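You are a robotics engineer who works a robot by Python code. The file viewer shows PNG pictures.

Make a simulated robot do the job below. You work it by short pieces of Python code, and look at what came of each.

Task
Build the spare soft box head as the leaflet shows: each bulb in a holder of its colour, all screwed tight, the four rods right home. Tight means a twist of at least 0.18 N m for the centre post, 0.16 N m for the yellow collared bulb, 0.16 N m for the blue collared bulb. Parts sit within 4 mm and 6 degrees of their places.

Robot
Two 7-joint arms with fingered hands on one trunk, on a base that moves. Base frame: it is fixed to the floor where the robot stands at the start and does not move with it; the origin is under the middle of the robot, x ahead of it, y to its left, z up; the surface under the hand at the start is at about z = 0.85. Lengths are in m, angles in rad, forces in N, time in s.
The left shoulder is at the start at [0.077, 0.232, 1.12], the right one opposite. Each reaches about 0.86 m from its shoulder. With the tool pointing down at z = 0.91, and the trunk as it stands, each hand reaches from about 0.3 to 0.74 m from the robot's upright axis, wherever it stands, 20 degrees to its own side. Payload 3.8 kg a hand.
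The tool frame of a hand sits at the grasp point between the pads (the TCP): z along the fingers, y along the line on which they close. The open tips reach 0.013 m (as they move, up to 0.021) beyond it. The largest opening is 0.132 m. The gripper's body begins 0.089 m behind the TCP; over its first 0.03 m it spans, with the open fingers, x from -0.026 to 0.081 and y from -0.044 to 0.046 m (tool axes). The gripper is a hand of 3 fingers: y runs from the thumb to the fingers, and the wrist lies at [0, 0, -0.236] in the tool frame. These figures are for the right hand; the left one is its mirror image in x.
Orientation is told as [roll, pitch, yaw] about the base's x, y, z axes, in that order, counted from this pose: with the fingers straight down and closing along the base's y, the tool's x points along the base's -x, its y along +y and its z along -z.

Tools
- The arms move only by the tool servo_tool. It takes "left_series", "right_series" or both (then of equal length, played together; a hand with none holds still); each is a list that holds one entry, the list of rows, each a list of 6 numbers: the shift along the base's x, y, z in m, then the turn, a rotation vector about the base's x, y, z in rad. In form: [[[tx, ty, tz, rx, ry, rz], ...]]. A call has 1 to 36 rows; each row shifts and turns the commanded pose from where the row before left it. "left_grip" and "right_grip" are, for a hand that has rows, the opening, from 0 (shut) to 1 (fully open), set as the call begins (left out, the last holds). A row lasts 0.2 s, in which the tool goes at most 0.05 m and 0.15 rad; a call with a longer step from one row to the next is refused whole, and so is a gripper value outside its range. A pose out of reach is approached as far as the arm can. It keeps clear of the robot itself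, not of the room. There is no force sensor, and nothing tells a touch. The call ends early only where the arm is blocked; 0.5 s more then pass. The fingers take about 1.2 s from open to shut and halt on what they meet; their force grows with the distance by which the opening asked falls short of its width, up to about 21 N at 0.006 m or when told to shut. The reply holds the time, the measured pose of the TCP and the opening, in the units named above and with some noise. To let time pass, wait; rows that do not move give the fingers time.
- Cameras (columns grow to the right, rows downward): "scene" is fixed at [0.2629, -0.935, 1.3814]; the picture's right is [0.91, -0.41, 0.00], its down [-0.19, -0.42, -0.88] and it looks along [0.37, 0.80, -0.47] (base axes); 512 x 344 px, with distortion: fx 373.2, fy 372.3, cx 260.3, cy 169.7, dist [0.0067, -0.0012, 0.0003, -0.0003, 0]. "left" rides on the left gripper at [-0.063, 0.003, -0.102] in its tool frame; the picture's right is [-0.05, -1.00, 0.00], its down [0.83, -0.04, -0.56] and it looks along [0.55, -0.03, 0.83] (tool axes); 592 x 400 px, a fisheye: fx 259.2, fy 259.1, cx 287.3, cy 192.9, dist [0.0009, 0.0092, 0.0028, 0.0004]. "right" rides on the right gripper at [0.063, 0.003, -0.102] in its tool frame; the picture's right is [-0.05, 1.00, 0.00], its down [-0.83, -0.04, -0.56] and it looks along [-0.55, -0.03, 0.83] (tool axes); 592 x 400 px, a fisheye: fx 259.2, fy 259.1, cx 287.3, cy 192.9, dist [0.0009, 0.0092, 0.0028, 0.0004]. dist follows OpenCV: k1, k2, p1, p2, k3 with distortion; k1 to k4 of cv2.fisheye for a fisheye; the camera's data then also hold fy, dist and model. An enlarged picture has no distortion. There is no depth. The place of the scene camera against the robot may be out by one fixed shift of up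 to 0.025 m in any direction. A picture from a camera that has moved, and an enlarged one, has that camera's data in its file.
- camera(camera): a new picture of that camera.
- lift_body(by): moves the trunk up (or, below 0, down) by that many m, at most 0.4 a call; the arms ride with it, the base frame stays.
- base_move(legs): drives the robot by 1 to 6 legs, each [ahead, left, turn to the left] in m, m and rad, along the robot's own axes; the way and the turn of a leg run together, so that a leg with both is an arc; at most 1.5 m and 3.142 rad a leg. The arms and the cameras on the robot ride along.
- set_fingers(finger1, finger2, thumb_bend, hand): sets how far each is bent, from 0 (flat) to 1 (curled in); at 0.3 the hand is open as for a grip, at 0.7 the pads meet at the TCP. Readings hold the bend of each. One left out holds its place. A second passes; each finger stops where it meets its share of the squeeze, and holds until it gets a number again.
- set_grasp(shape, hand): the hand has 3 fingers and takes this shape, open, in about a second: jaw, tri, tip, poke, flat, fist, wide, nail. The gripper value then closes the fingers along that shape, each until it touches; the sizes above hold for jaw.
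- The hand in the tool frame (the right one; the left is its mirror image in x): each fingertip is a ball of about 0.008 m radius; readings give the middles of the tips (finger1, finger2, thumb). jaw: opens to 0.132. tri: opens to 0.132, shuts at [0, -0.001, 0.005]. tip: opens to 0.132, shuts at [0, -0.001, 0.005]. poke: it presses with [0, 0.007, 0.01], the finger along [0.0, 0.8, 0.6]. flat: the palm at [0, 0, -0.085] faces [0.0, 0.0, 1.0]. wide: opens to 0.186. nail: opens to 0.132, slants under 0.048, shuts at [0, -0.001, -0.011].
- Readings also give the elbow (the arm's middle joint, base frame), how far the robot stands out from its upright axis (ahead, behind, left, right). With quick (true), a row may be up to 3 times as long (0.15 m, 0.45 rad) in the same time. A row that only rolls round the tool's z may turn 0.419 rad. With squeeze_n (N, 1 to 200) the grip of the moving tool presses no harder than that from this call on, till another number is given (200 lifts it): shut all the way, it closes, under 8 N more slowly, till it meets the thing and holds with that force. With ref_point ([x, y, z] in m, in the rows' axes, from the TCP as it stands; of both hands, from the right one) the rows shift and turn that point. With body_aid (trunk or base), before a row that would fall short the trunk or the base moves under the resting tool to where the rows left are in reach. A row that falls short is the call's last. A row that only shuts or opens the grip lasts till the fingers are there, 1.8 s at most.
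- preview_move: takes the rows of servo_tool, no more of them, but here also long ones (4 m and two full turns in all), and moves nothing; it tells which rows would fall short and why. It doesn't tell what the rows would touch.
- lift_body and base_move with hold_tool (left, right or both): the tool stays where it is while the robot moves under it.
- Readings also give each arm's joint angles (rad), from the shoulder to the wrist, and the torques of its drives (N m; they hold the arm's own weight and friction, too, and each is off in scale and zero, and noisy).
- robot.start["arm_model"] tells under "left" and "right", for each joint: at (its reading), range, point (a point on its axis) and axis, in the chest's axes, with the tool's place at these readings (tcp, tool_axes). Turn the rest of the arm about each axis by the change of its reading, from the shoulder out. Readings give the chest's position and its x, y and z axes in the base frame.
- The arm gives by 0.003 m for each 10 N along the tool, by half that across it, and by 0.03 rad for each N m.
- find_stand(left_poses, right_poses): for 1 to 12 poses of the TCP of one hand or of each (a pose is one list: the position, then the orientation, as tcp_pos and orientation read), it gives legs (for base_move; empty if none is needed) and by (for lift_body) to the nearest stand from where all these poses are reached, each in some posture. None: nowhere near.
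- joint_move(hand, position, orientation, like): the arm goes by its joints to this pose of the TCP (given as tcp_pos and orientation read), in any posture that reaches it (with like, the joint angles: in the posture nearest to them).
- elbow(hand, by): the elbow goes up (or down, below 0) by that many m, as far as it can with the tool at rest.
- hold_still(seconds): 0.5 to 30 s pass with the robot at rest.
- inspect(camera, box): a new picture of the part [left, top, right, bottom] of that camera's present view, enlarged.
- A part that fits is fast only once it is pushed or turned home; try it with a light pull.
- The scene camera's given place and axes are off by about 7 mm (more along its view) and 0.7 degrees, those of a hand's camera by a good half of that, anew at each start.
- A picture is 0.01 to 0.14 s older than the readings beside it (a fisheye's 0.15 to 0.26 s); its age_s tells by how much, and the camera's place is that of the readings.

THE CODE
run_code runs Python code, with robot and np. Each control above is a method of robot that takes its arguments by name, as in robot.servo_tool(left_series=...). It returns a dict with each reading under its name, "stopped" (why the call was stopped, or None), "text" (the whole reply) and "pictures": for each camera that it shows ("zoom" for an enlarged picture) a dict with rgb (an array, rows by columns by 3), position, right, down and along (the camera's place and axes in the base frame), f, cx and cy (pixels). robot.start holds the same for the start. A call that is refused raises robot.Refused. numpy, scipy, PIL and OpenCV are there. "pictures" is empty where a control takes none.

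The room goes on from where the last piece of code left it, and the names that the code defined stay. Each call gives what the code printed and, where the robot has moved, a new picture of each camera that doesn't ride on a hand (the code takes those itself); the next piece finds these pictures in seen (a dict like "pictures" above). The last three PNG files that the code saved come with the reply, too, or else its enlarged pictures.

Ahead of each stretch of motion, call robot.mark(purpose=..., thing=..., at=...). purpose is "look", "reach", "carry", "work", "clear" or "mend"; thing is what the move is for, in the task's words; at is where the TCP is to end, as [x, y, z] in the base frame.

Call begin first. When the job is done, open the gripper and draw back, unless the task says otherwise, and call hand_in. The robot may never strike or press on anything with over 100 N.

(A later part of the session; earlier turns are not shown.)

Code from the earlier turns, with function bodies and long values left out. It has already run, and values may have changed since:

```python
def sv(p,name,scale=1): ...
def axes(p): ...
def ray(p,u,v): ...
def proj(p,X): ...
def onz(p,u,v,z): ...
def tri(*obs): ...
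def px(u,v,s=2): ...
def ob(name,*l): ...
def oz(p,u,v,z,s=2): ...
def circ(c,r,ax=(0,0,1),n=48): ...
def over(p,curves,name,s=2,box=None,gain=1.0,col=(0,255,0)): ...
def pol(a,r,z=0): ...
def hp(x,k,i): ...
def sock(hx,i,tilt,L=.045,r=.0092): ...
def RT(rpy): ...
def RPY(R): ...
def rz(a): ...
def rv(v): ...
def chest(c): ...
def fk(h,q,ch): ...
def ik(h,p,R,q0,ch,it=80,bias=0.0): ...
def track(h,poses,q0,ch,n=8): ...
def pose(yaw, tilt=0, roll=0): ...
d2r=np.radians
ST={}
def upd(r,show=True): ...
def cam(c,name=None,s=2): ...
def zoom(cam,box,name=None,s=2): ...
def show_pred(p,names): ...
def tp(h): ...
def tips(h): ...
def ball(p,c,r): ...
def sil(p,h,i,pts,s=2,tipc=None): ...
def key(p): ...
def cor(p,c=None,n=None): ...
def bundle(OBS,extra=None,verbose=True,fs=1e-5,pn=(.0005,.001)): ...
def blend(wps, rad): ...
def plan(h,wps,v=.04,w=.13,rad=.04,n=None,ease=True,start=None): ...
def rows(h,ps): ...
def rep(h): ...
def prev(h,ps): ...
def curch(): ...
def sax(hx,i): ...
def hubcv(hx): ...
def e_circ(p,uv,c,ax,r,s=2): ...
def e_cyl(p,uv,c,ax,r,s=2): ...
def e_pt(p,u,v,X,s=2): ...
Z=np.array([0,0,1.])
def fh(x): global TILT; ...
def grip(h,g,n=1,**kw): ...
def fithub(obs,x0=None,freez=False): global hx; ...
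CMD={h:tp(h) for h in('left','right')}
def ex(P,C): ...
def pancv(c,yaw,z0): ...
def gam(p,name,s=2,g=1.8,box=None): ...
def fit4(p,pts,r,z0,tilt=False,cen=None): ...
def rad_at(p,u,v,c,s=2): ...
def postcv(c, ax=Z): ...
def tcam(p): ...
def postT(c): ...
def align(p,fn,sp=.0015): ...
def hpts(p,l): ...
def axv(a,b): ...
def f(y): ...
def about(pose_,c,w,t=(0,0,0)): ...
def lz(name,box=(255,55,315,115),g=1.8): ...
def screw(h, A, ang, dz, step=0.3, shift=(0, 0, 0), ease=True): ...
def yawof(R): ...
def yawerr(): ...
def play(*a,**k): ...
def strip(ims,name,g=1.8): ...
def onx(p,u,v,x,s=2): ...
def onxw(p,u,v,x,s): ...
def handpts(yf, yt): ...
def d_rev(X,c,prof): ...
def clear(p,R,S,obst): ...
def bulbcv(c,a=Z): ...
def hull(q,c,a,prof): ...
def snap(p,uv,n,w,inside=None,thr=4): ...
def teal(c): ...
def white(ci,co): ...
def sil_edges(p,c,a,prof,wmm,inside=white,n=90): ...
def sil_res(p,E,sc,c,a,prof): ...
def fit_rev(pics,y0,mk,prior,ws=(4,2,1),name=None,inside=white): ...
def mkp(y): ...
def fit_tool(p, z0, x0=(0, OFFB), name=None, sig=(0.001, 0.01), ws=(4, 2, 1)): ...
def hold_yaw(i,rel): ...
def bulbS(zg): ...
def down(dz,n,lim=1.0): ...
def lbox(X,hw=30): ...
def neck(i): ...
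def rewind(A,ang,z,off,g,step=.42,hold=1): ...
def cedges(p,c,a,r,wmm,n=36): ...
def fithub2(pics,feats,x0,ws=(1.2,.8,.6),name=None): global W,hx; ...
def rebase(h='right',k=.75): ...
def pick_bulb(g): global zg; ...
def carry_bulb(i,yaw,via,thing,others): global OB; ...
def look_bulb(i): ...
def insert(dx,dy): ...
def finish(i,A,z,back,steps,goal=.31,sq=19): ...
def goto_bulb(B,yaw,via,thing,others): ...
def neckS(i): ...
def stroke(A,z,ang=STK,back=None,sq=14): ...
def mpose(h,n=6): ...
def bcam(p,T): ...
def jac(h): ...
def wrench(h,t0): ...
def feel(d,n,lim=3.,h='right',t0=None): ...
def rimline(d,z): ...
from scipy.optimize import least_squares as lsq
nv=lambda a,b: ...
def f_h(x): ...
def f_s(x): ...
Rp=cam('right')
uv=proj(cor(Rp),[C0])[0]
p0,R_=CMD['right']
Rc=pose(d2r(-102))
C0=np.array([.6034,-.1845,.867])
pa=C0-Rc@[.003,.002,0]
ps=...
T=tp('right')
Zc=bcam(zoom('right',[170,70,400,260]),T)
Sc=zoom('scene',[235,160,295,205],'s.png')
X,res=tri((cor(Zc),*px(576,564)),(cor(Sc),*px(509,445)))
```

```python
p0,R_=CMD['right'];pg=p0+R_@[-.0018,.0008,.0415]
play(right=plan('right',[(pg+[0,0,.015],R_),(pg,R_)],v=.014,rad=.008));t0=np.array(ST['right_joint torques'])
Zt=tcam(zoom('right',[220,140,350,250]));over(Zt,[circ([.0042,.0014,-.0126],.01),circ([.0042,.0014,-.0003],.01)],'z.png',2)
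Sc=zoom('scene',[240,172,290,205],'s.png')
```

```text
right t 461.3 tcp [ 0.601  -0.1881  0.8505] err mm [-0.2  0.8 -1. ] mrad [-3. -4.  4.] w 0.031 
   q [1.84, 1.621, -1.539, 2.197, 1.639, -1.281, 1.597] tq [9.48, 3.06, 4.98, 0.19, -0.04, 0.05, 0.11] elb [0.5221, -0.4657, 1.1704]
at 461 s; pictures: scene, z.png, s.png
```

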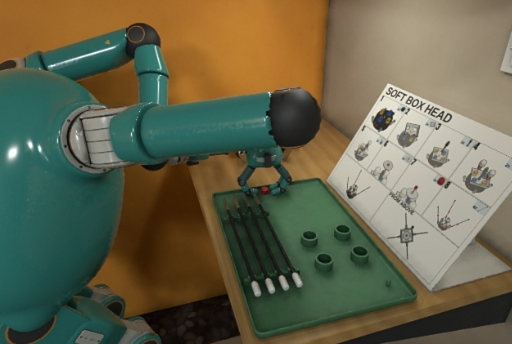

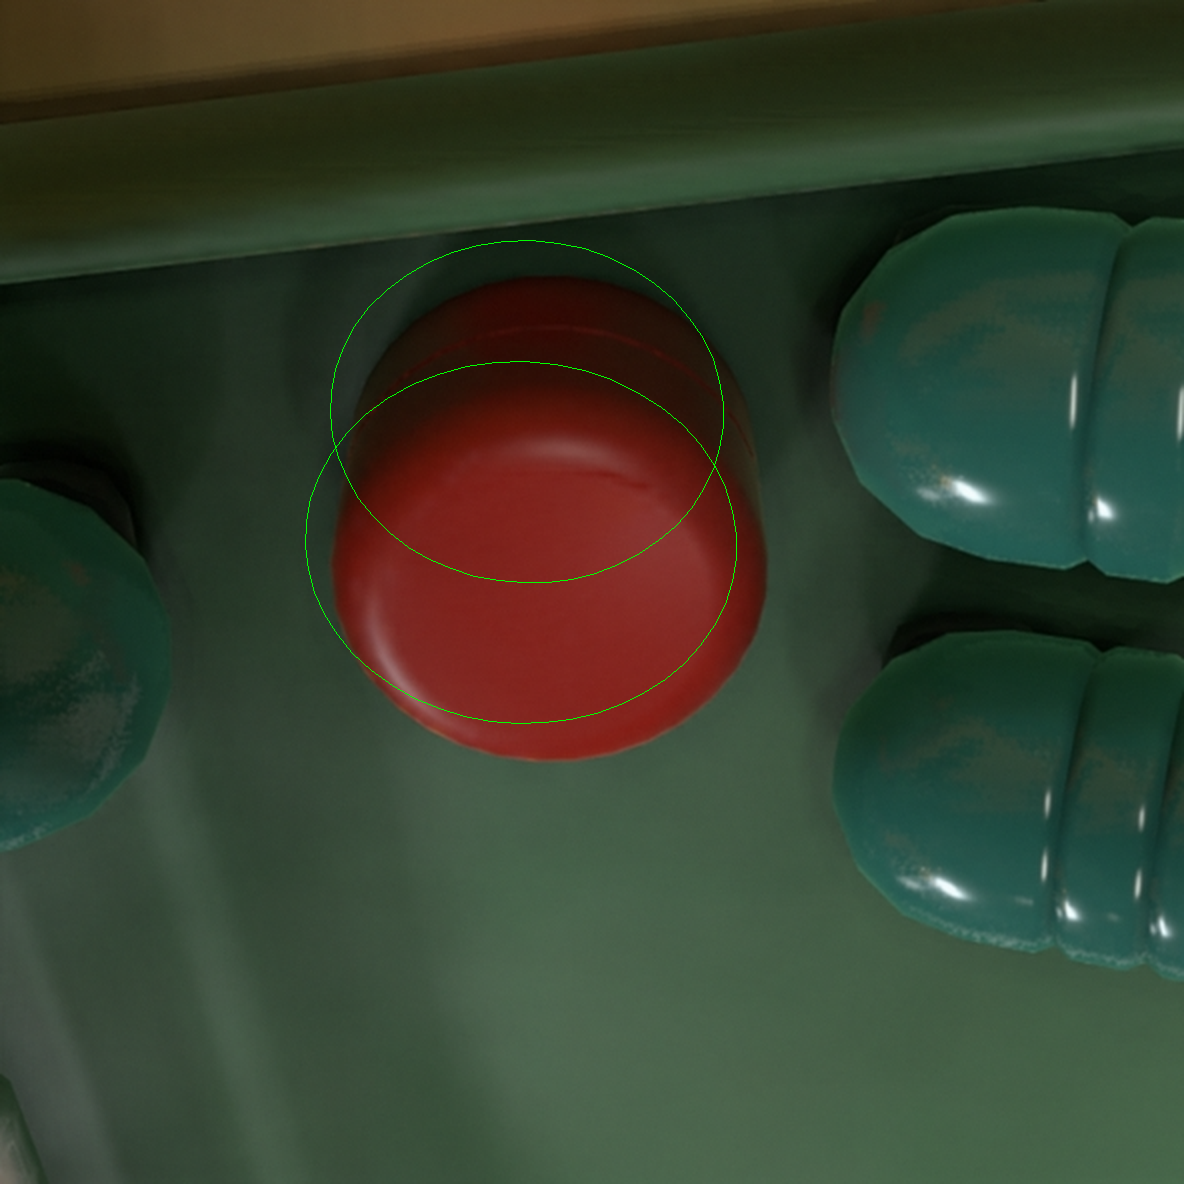

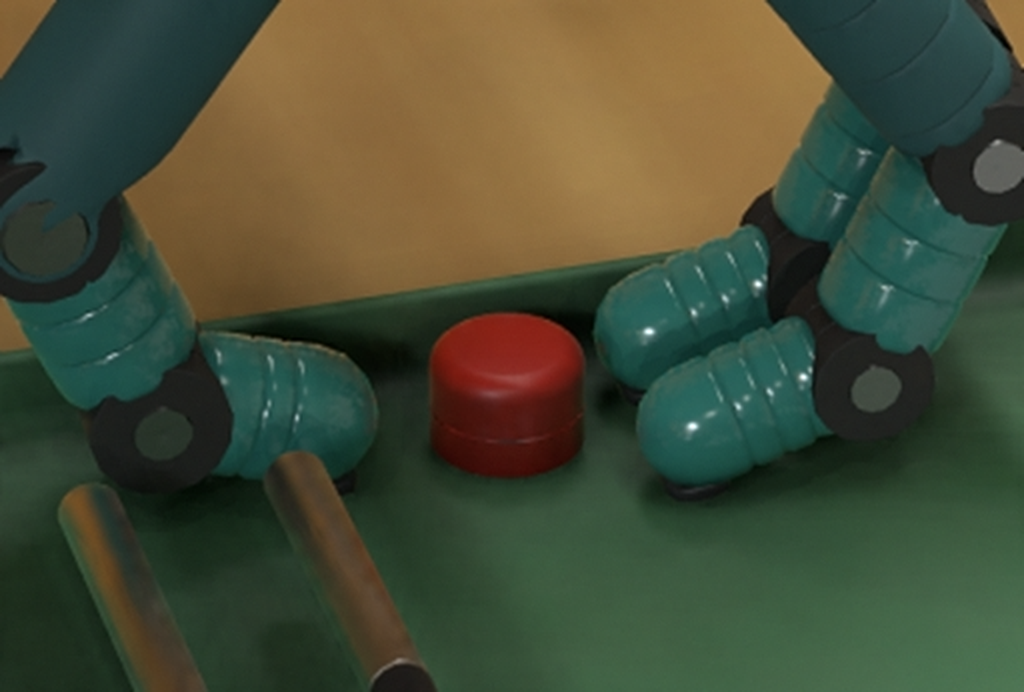

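```python
p0,R_=CMD['right']
play(right=[(p0+R_@[0,.0005,0],R_)],right_grip=0,squeeze_n=6,show=False);grip('right',0,n=3,squeeze_n=6)
print(ST['right_fingertips'],wrench('right',t0)[:3])
za=zoom('right',[220,140,350,250])['rgb']
robot.mark(purpose='carry',thing='red cap',at=[.692,.045,1.036])
p0,R_=CMD['right'];play(right=plan('right',[(p0+[0,0,.022],R_)],v=.009));print(ST['right_fingertips'])
Zt=tcam(zoom('right',[220,140,350,250]));strip([za,Zt['rgb']],'z.png',1.5)
Sc=zoom('scene',[245,167,285,195],'s.png')
```

```text
right t 463.7 tcp [ 0.6005 -0.1872  0.8527] err mm [-1.2  1.8  1.2] mrad [-3. -4.  4.] w 0.0085 
   q [1.84, 1.621, -1.539, 2.196, 1.639, -1.281, 1.593] tq [9.77, 3.53, 4.91, 0.1, 0.02, 0.07, 0.07] elb [0.5191, -0.4627, 1.1711]
[[0.0127, 0.0148, -0.0104], [-0.012, 0.007, -0.0118], [-0.0005, -0.0161, -0.0112]] [ 0.0477  0.3623 -0.8401]
right t 464.9 tcp [ 0.6012 -0.1872  0.8719] err mm [-0.5  1.8 -1.6] mrad [-3. -4.  4.] w 0.0084 
   q [1.873, 1.639, -1.508, 2.199, 1.686, -1.33, 1.583] tq [9.86, 3.26, 5.12, -0.54, 0.06, -0.06, 0.02] elb [0.5161, -0.4677, 1.1755]
[[0.0127, 0.0148, -0.0104], [-0.0118, 0.0064, -0.0117], [-0.0005, -0.0161, -0.0112]]
at 465 s; pictures: scene, z.png, s.png
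```

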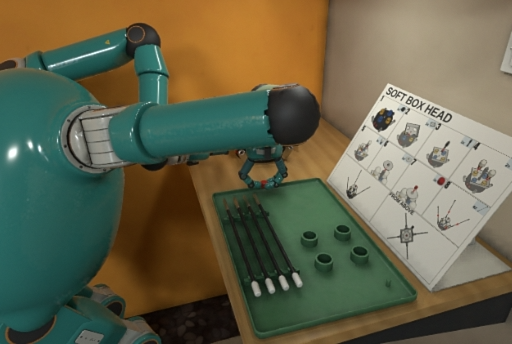

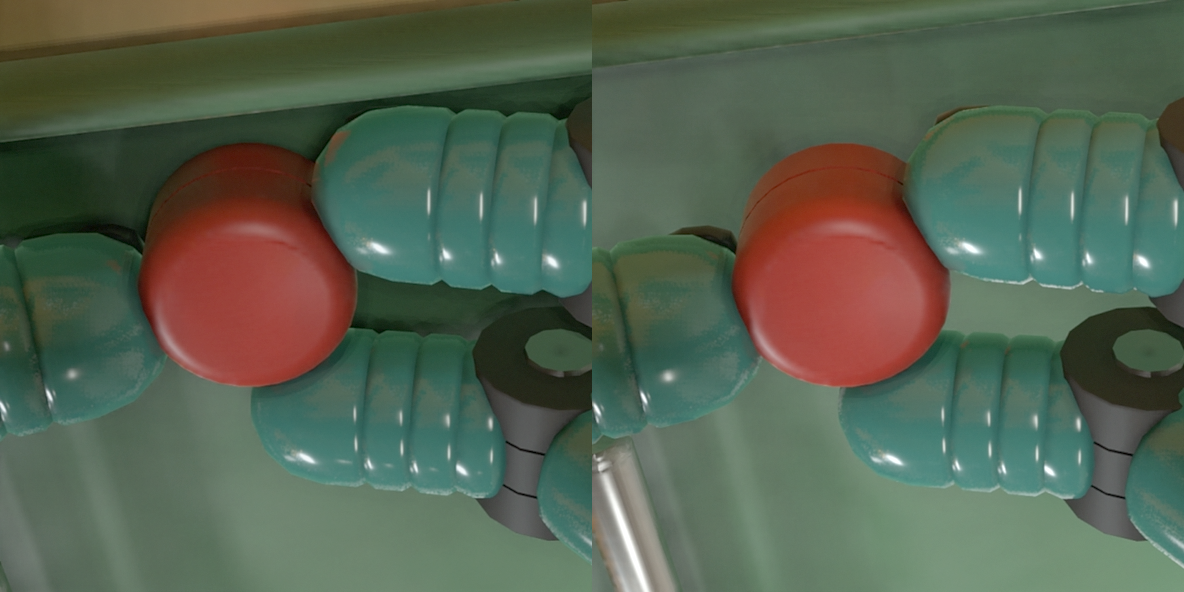

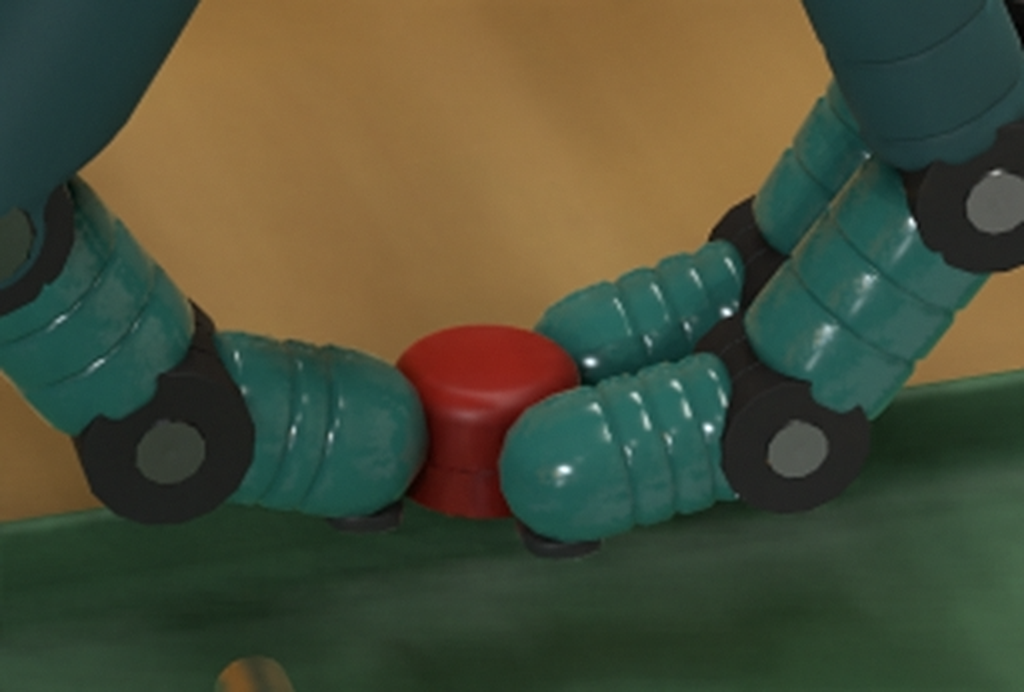

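```python
T=tp('right')
eb=[(246,143),(200,158),(165,195),(290,160),(308,180)]
for zz in(-.001,-.002,-.003):
    s=lsq(lambda x:e_circ(Zt,eb,np.r_[x,zz],Z,.0098,s=1),[.003,0],x_scale=1e-3);print(zz,s.x,np.abs(s.fun).max())
et=[(246,386),(200,378),(165,345),(141,285),(358,285),(335,345),(295,376)]
for zz in(-.012,-.013,-.014):
    s=lsq(lambda x:e_circ(Zt,et,np.r_[x[:2],zz],Z,x[2],s=1),[.003,0,.01],x_scale=1e-3);print(zz,s.x,np.abs(s.fun).max())
X,res=tri((cor(bcam(Zt,T)),249,299),(cor(Sc),*px(488,364)));print((X-T[0])@T[1],res)
```

```text
-0.001 [ 0.0016 -0.0006] 0.0006856785611335074
-0.002 [ 0.0021 -0.0005] 0.0006987058830603588
-0.003 [ 0.0026 -0.0004] 0.0007113176118889964
-0.012 [0.0012 0.0001 0.0102] 0.00037723400749073996
-0.013 [0.0019 0.0001 0.0101] 0.0003729951801417878
-0.014 [0.0025 0.0002 0.01  ] 0.00036875564321017784
[ 0.0042  0.0002 -0.0162] [0.0003, 0.0003]
at 465 s; pictures: none, as the robot has not moved
```

```python
cC=np.array([.003,.0001,-.002]);Wp=np.array([.6930,.0452,1.0425])
p0,R_=CMD['right'];pw=Wp-R_@np.r_[cC[:2],0];pw[2]=1.046
ps=plan('right',[(p0+[.005,.01,.09],R_),(np.array([.655,-.075,1.07]),R_),(pw+[0,0,.018],R_),(pw,R_)],v=.035,rad=.05)
print(len(ps));robot.mark(purpose='carry',thing='red cap',at=pw.tolist())
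play(right=ps);T=tp('right');t0=np.array(ST['right_joint torques'])
Zt=tcam(zoom('right',[170,70,400,260]));sv(Zt,'z.png',2)
Sp=zoom('scene',[243,80,277,104],'s.png')
```

```text
13
right t 467.9 tcp [0.6904 0.044  1.0467] err mm [-1.9  1.7  0.7] mrad [-4. -3.  4.] w 0.0077 
   q [2.255, 0.873, -1.426, 1.199, 1.887, -1.733, 1.461] tq [17.04, 3.47, 5.31, -0.71, -0.01, 0.08, 0.11] elb [0.5736, -0.2243, 1.2245]
at 468 s; pictures: scene, z.png, s.png
```

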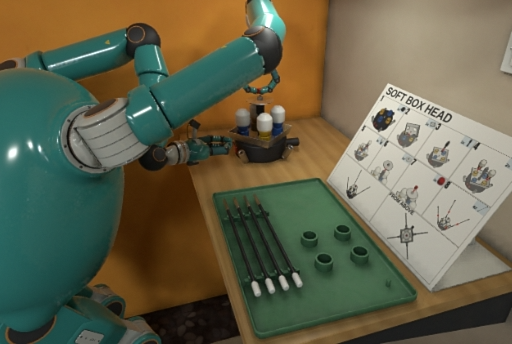

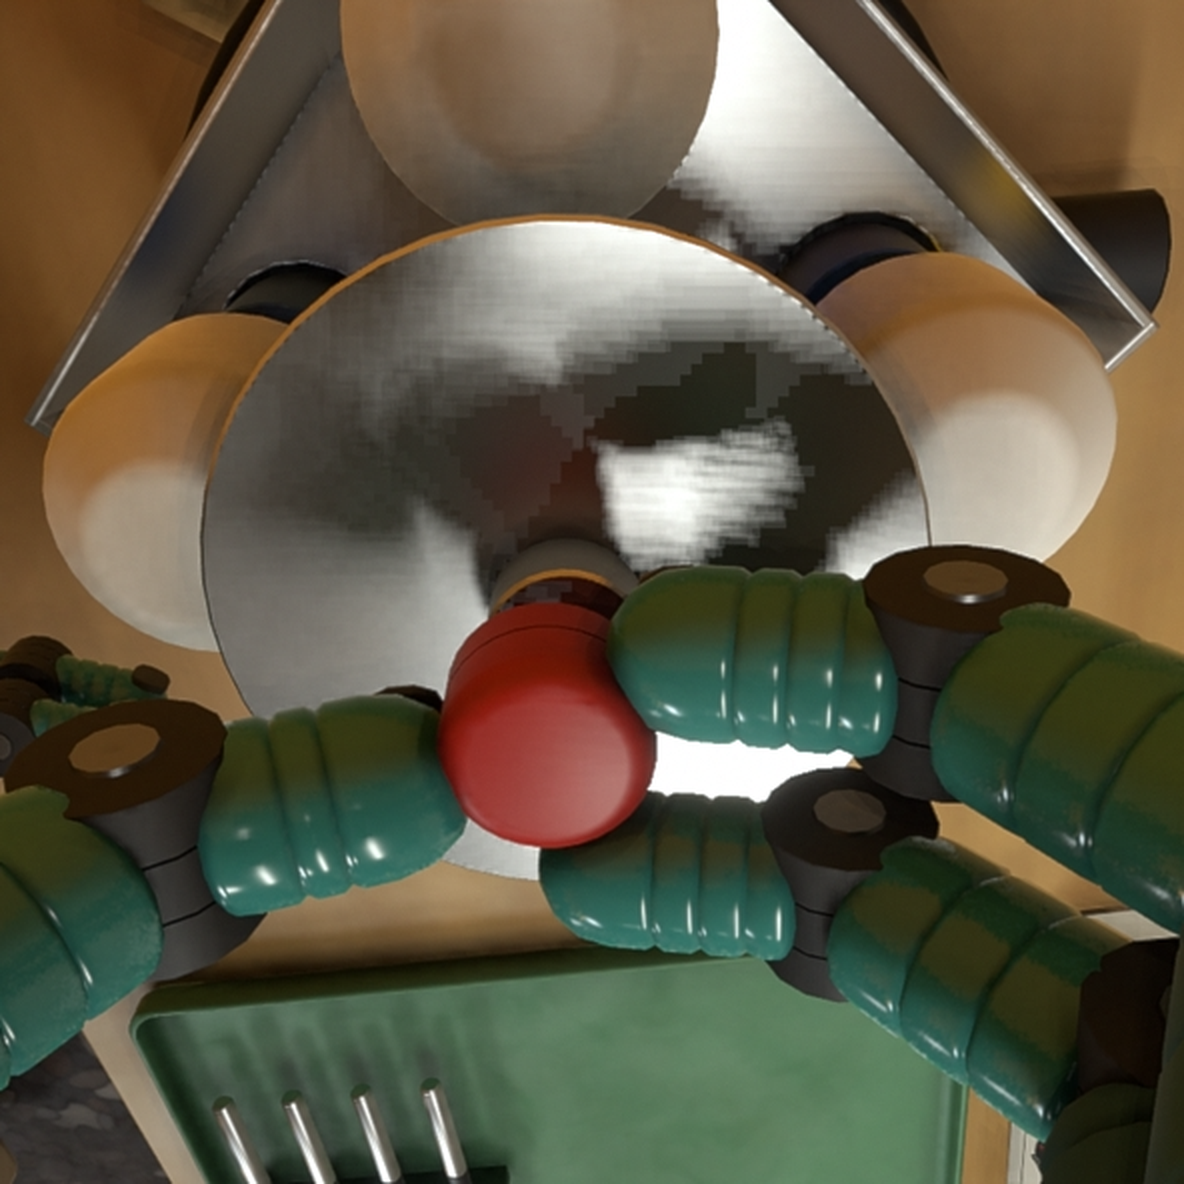

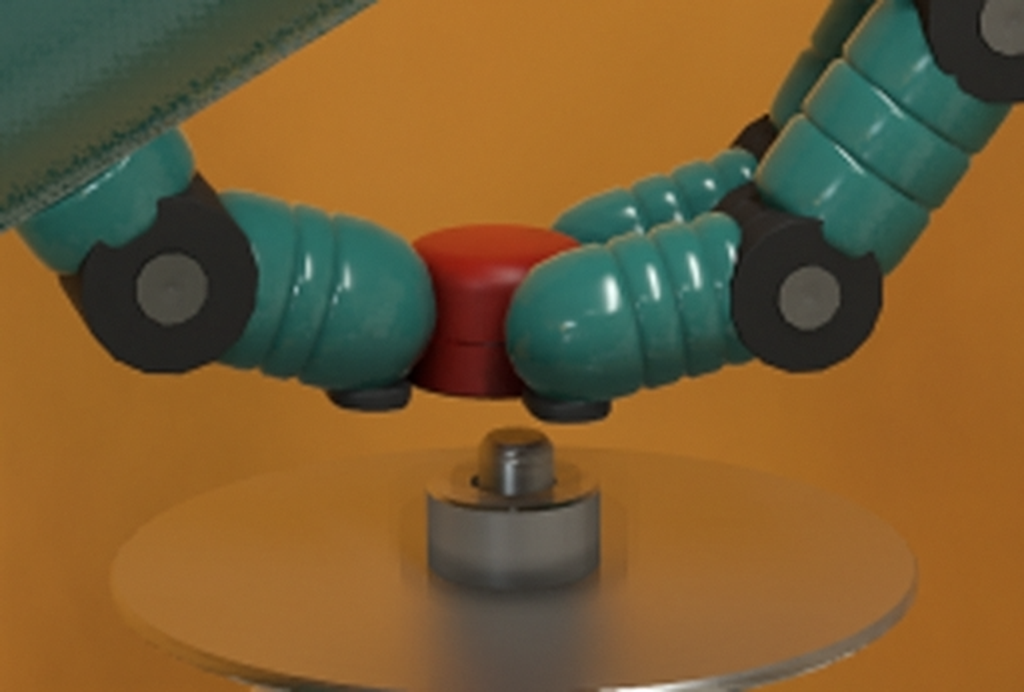

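```python
eh=[(570,221),(480,229),(400,255),(330,298),(270,362),(225,445),(204,530),(212,630),(245,708),(450,866),(520,878),(928,520),(905,435),(860,357),(800,298),(730,256),(650,229)]
s=lsq(lambda x:e_circ(Zt,eh,x,Z,.0419),[.003,0,.018],x_scale=1e-3);print(s.x,np.abs(s.fun).max());cW=s.x
Zt3=tcam(zoom('right',[240,150,320,235]))
over(Zt3,[circ(cW-[0,0,.0087],.0088),circ(cW,.0088),circ([.003,.0001,-.002],.0098),circ([.003,.0001,-.0137],.0098)],'z.png',2,gain=1.5)
Xc=T[0]+T[1]@[.003,.0001,-.002];Xw=T[0]+T[1]@cW
over(Sp,[circ(Xc,.0098),circ(Xc+[0,0,.0132],.0083),circ(Xw,.0419),circ(Xw+[0,0,.0087],.0088)],'s.png',2,gain=1.3);print(Xc,Xw)
```

```text
[0.001  0.0015 0.0194] 0.00037377324429769393
[0.6911 0.0469 1.0487] [0.6922 0.0446 1.0273]
at 468 s; pictures: z.png, s.png
```

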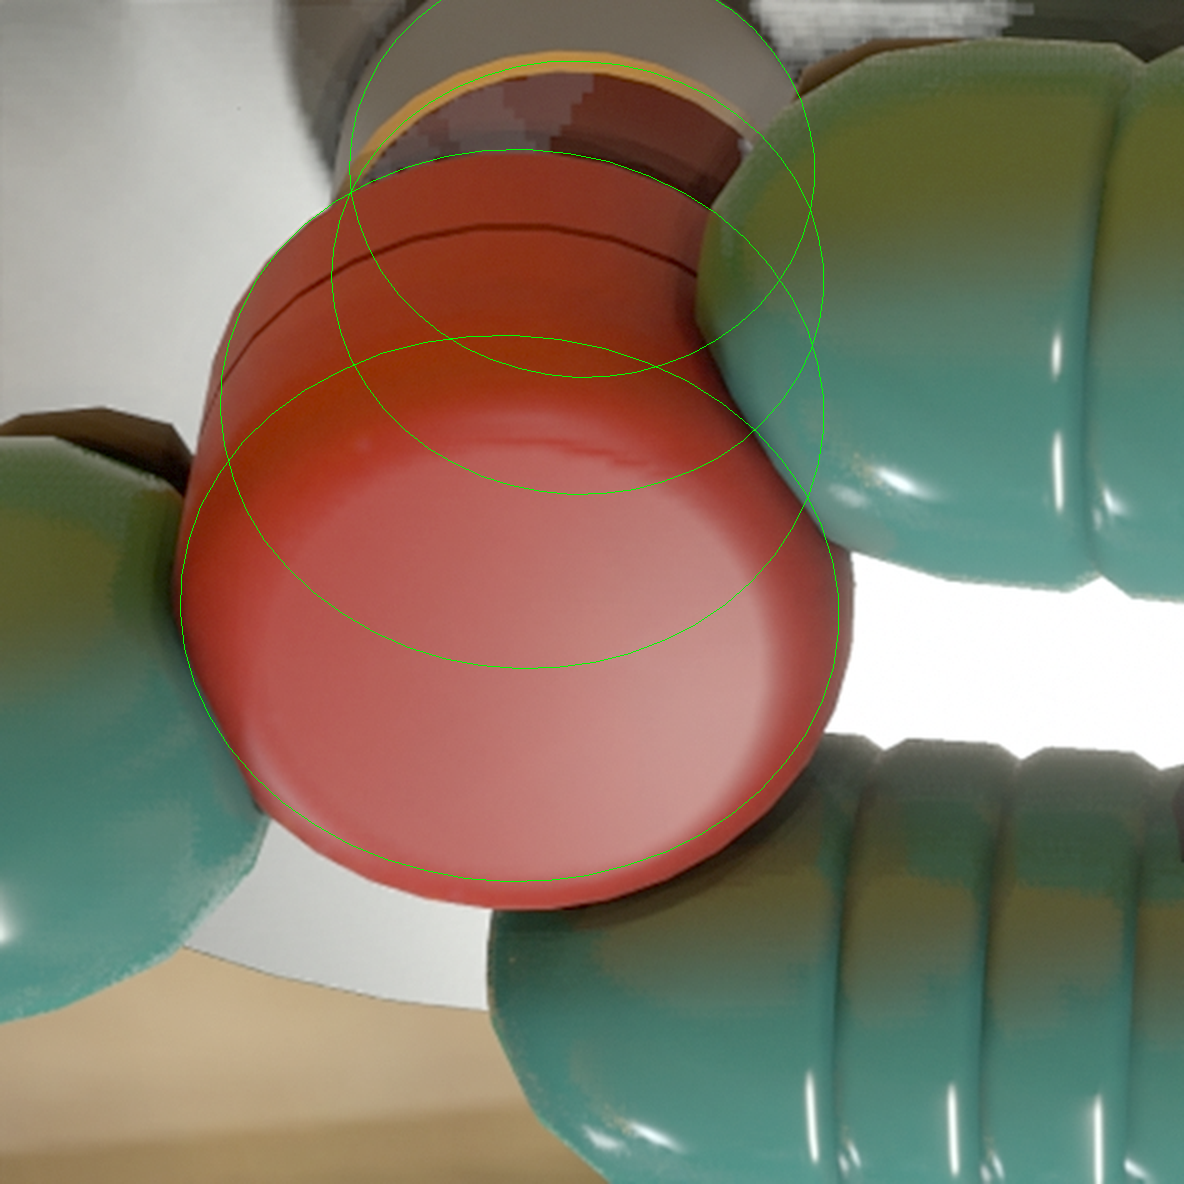

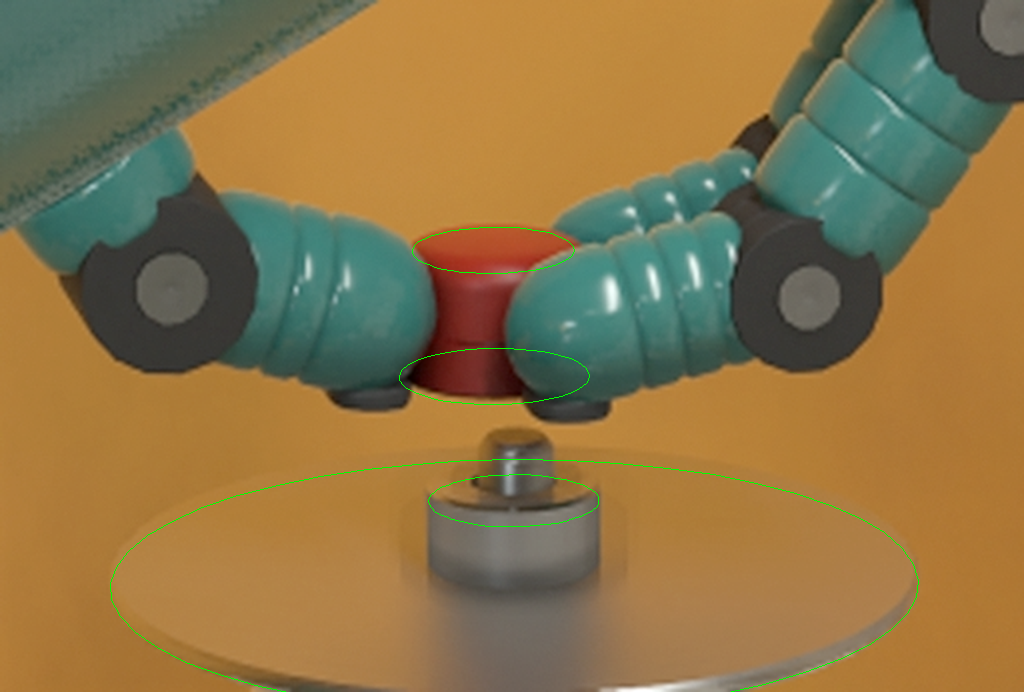

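```python
p0,R_=CMD['right'];q=p0+R_@[-.0017,.0017,0]
play(right=plan('right',[(q-[0,0,.0015],R_),(q-[0,0,.005],R_)],v=.003,rad=.001));t0=np.array(ST['right_joint torques'])
def capview():
    Zt3=tcam(zoom('right',[170,70,400,260]));c=np.array([.003,.0002,0])
    global eh_
    zs=lsq(lambda x:0*x+1,[0.]).x
    c0=cW.copy();c0[:2]=c[:2];c0[2]=capview.z
    for w in(4,1.5):
        e=cedges(Zt3,c0,Z,.0419,w,72);e=np.array([x for x in e if x[1]<270 or 400<x[1] and 232<x[0]<265])
        s=lsq(lambda x:e_circ(Zt3,e,x,Z,.0419,s=1),c0,x_scale=1e-3,loss='soft_l1',f_scale=2e-4);c0=s.x
    print('disc in tool',c0,len(e),np.median(np.abs(s.fun)));over(Zt3,[circ(c0,.0419),circ(c0-[0,0,.0087],.0088)],'z.png',2)
    zoom('scene',[243,80,277,104],'s.png')
capview.z=.0144;capview()
```

```text
right t 469.1 tcp [0.6923 0.0426 1.0413] err mm [-1.3  2.3  0.3] mrad [-3. -4.  4.] w 0.0077 
   q [2.246, 0.88, -1.426, 1.21, 1.881, -1.726, 1.461] tq [16.79, 3.51, 5.06, -0.75, -0.05, 0.05, 0.11] elb [0.5748, -0.2274, 1.2238]
disc in tool [ 0.0029 -0.0004  0.0128] 32 0.00010865542089204635
at 469 s; pictures: scene, z.png, s.png
```

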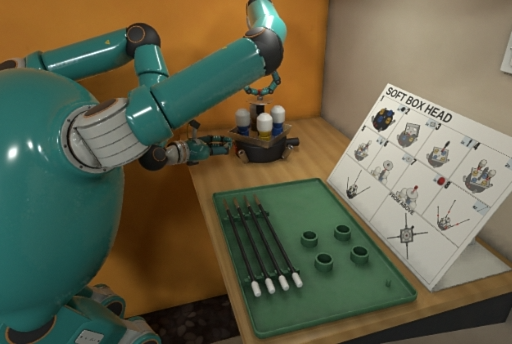

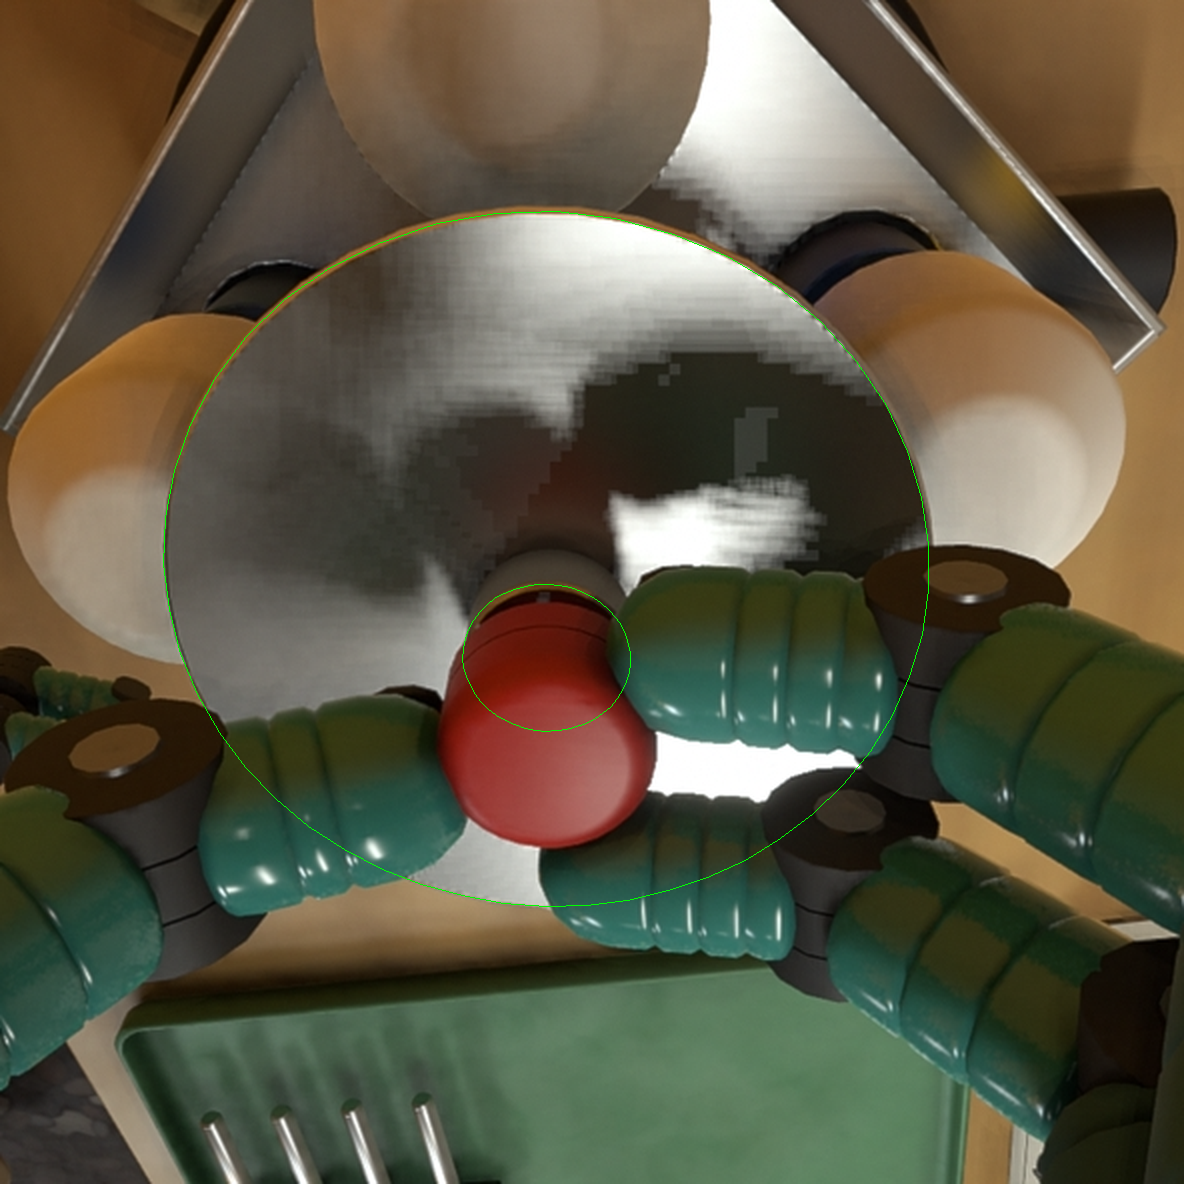

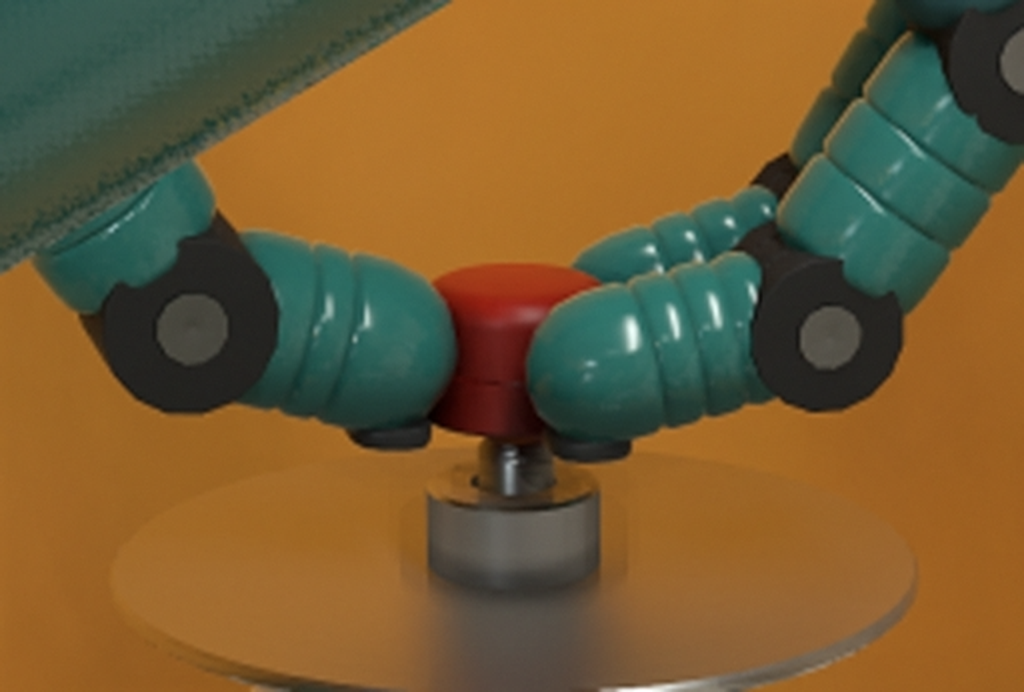

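```python
p0,R_=CMD['right'];robot.mark(purpose='work',thing='red cap',at=(p0-[0,0,.009]).tolist())
feel([0,0,-.002],5,lim=4.,t0=t0)
print(ST['right_fingertips'])
sv(tcam(zoom('right',[220,140,350,250])),'z.png',1);zoom('scene',[243,80,277,104],'s.png');
```

```text
cmd [0.6936 0.0403 1.039 ] meas [0.6939 0.0413 1.0399] err [0.3 1.1 0.9] F [ 0.   0.1 -0.4] along 0.4
cmd [0.6936 0.0403 1.037 ] meas [0.6932 0.0406 1.0379] err [-0.4  0.3  0.9] F [-0.6 -0.4  1.3] along -1.3
cmd [0.6936 0.0403 1.035 ] meas [0.6921 0.0411 1.0367] err [-1.5  0.9  1.7] F [-0.5 -0.5 -0.3] along 0.3
cmd [0.6936 0.0403 1.033 ] meas [0.692  0.0412 1.0353] err [-1.6  0.9  2.3] F [-0.1 -0.4  1.4] along -1.4
cmd [0.6936 0.0403 1.031 ] meas [0.6919 0.0412 1.0347] err [-1.7  1.   3.7] F [ 0.5 -0.2  4.6] along -4.6
[[0.0125, 0.0139, -0.012], [-0.012, 0.0061, -0.0123], [-0.0005, -0.0161, -0.0112]]
at 472 s; pictures: scene, z.png, s.png
```

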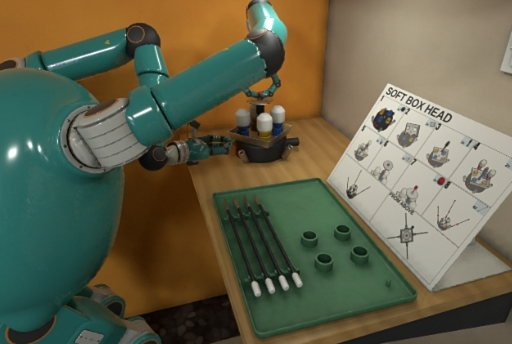

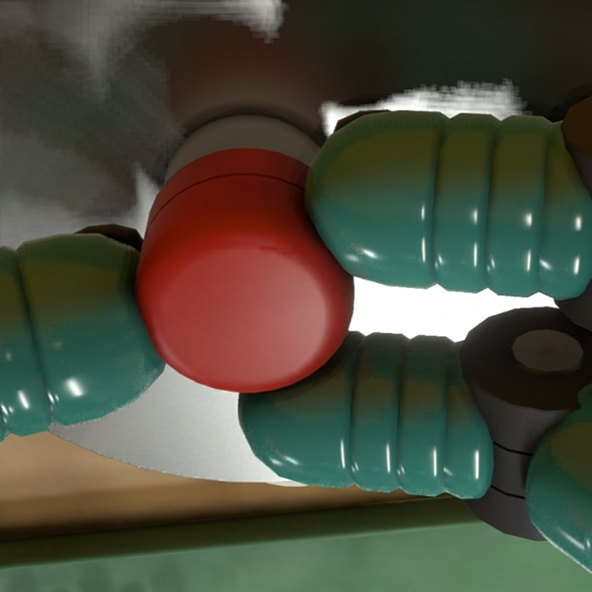

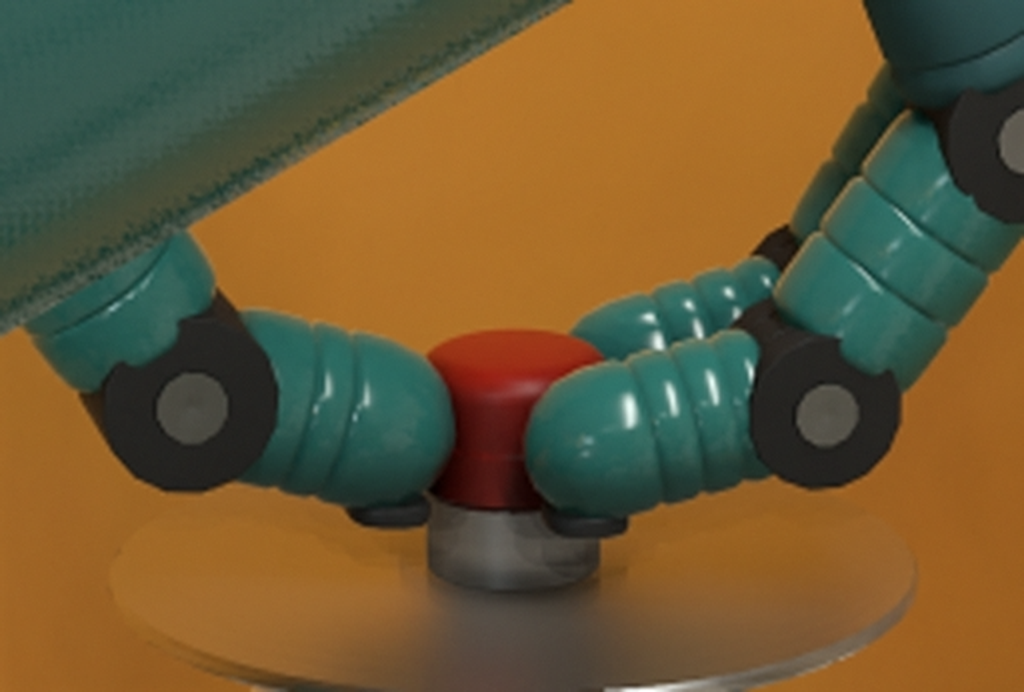

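```python
grip('right',0,n=2,squeeze_n=16,show=False);print(ST['right_fingertips'])
feel([0,0,-.0015],3,lim=13.,t0=t0)
print(ST['right_fingertips'])
sv(tcam(zoom('right',[220,140,350,250])),'z.png',1);zoom('scene',[243,80,277,104],'s.png');
```

```text
[[0.0125, 0.0139, -0.012], [-0.0113, 0.0054, -0.012], [-0.0005, -0.0161, -0.0112]]
cmd [0.6936 0.0403 1.0295] meas [0.692  0.0407 1.0339] err [-1.6  0.4  4.4] F [ 0.1 -1.7  7.3] along -7.3
cmd [0.6936 0.0403 1.028 ] meas [0.6921 0.0408 1.0337] err [-1.5  0.5  5.7] F [-0.1 -2.7  9.4] along -9.4
cmd [0.6936 0.0403 1.0265] meas [0.692  0.0407 1.0335] err [-1.6  0.5  7. ] F [ 0.1 -2.5 10.6] along -10.6
[[0.0125, 0.0139, -0.012], [-0.0118, 0.0041, -0.0123], [-0.0002, -0.0151, -0.0138]]
at 473 s; pictures: scene, z.png, s.png
```

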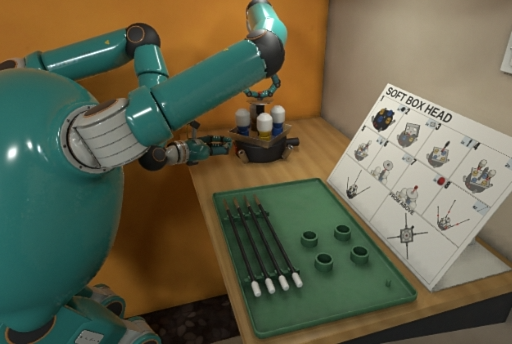

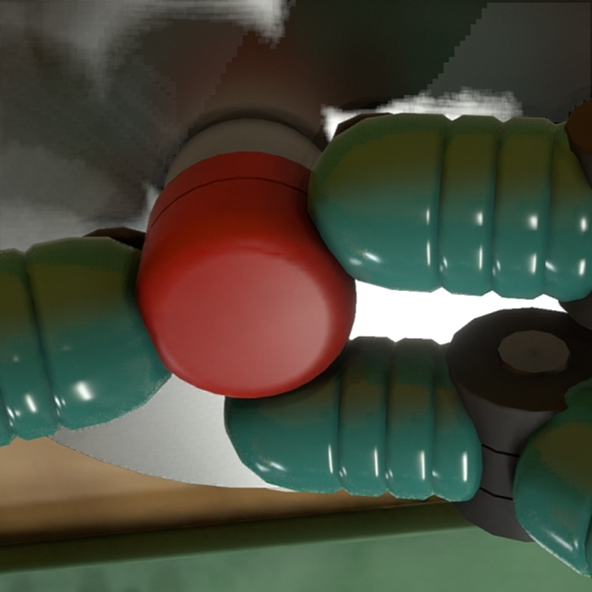

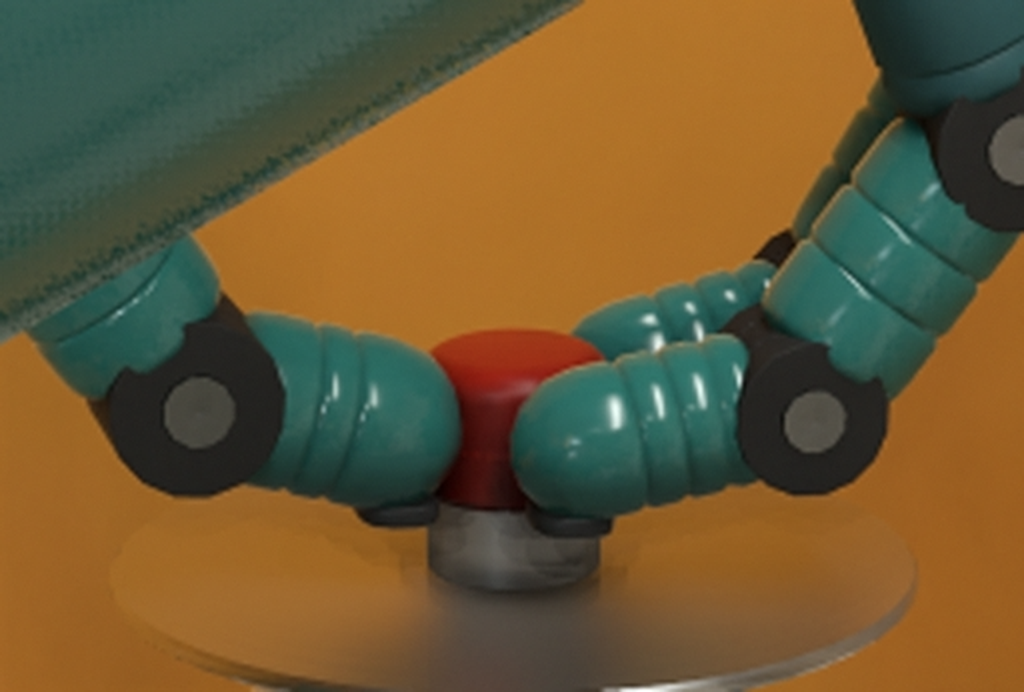

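```python
p0,R_=CMD['right'];play(right=plan('right',[(p0+[0,0,.007],R_)],v=.004),show=False);print(wrench('right',t0)[:3],tp('right')[0])
s1=zoom('scene',[250,88,270,102])['rgb']
feel([0,0,.001],3,lim=3.,t0=t0)
s2=zoom('scene',[250,88,270,102])['rgb'];strip([s1,s2],'s.png',1.3)
```

```text
[-0.4997 -1.9101  1.2529] [0.6923 0.0405 1.0344]
cmd [0.6936 0.0403 1.0345] meas [0.6926 0.0404 1.0349] err [-1.   0.1  0.4] F [-0.4 -2.1 -0.8] along -0.8
cmd [0.6936 0.0403 1.0355] meas [0.6927 0.0404 1.035 ] err [-0.9  0.1 -0.5] F [-0.7 -2.  -3.1] along -3.1
at 475 s; pictures: scene, s.png
```

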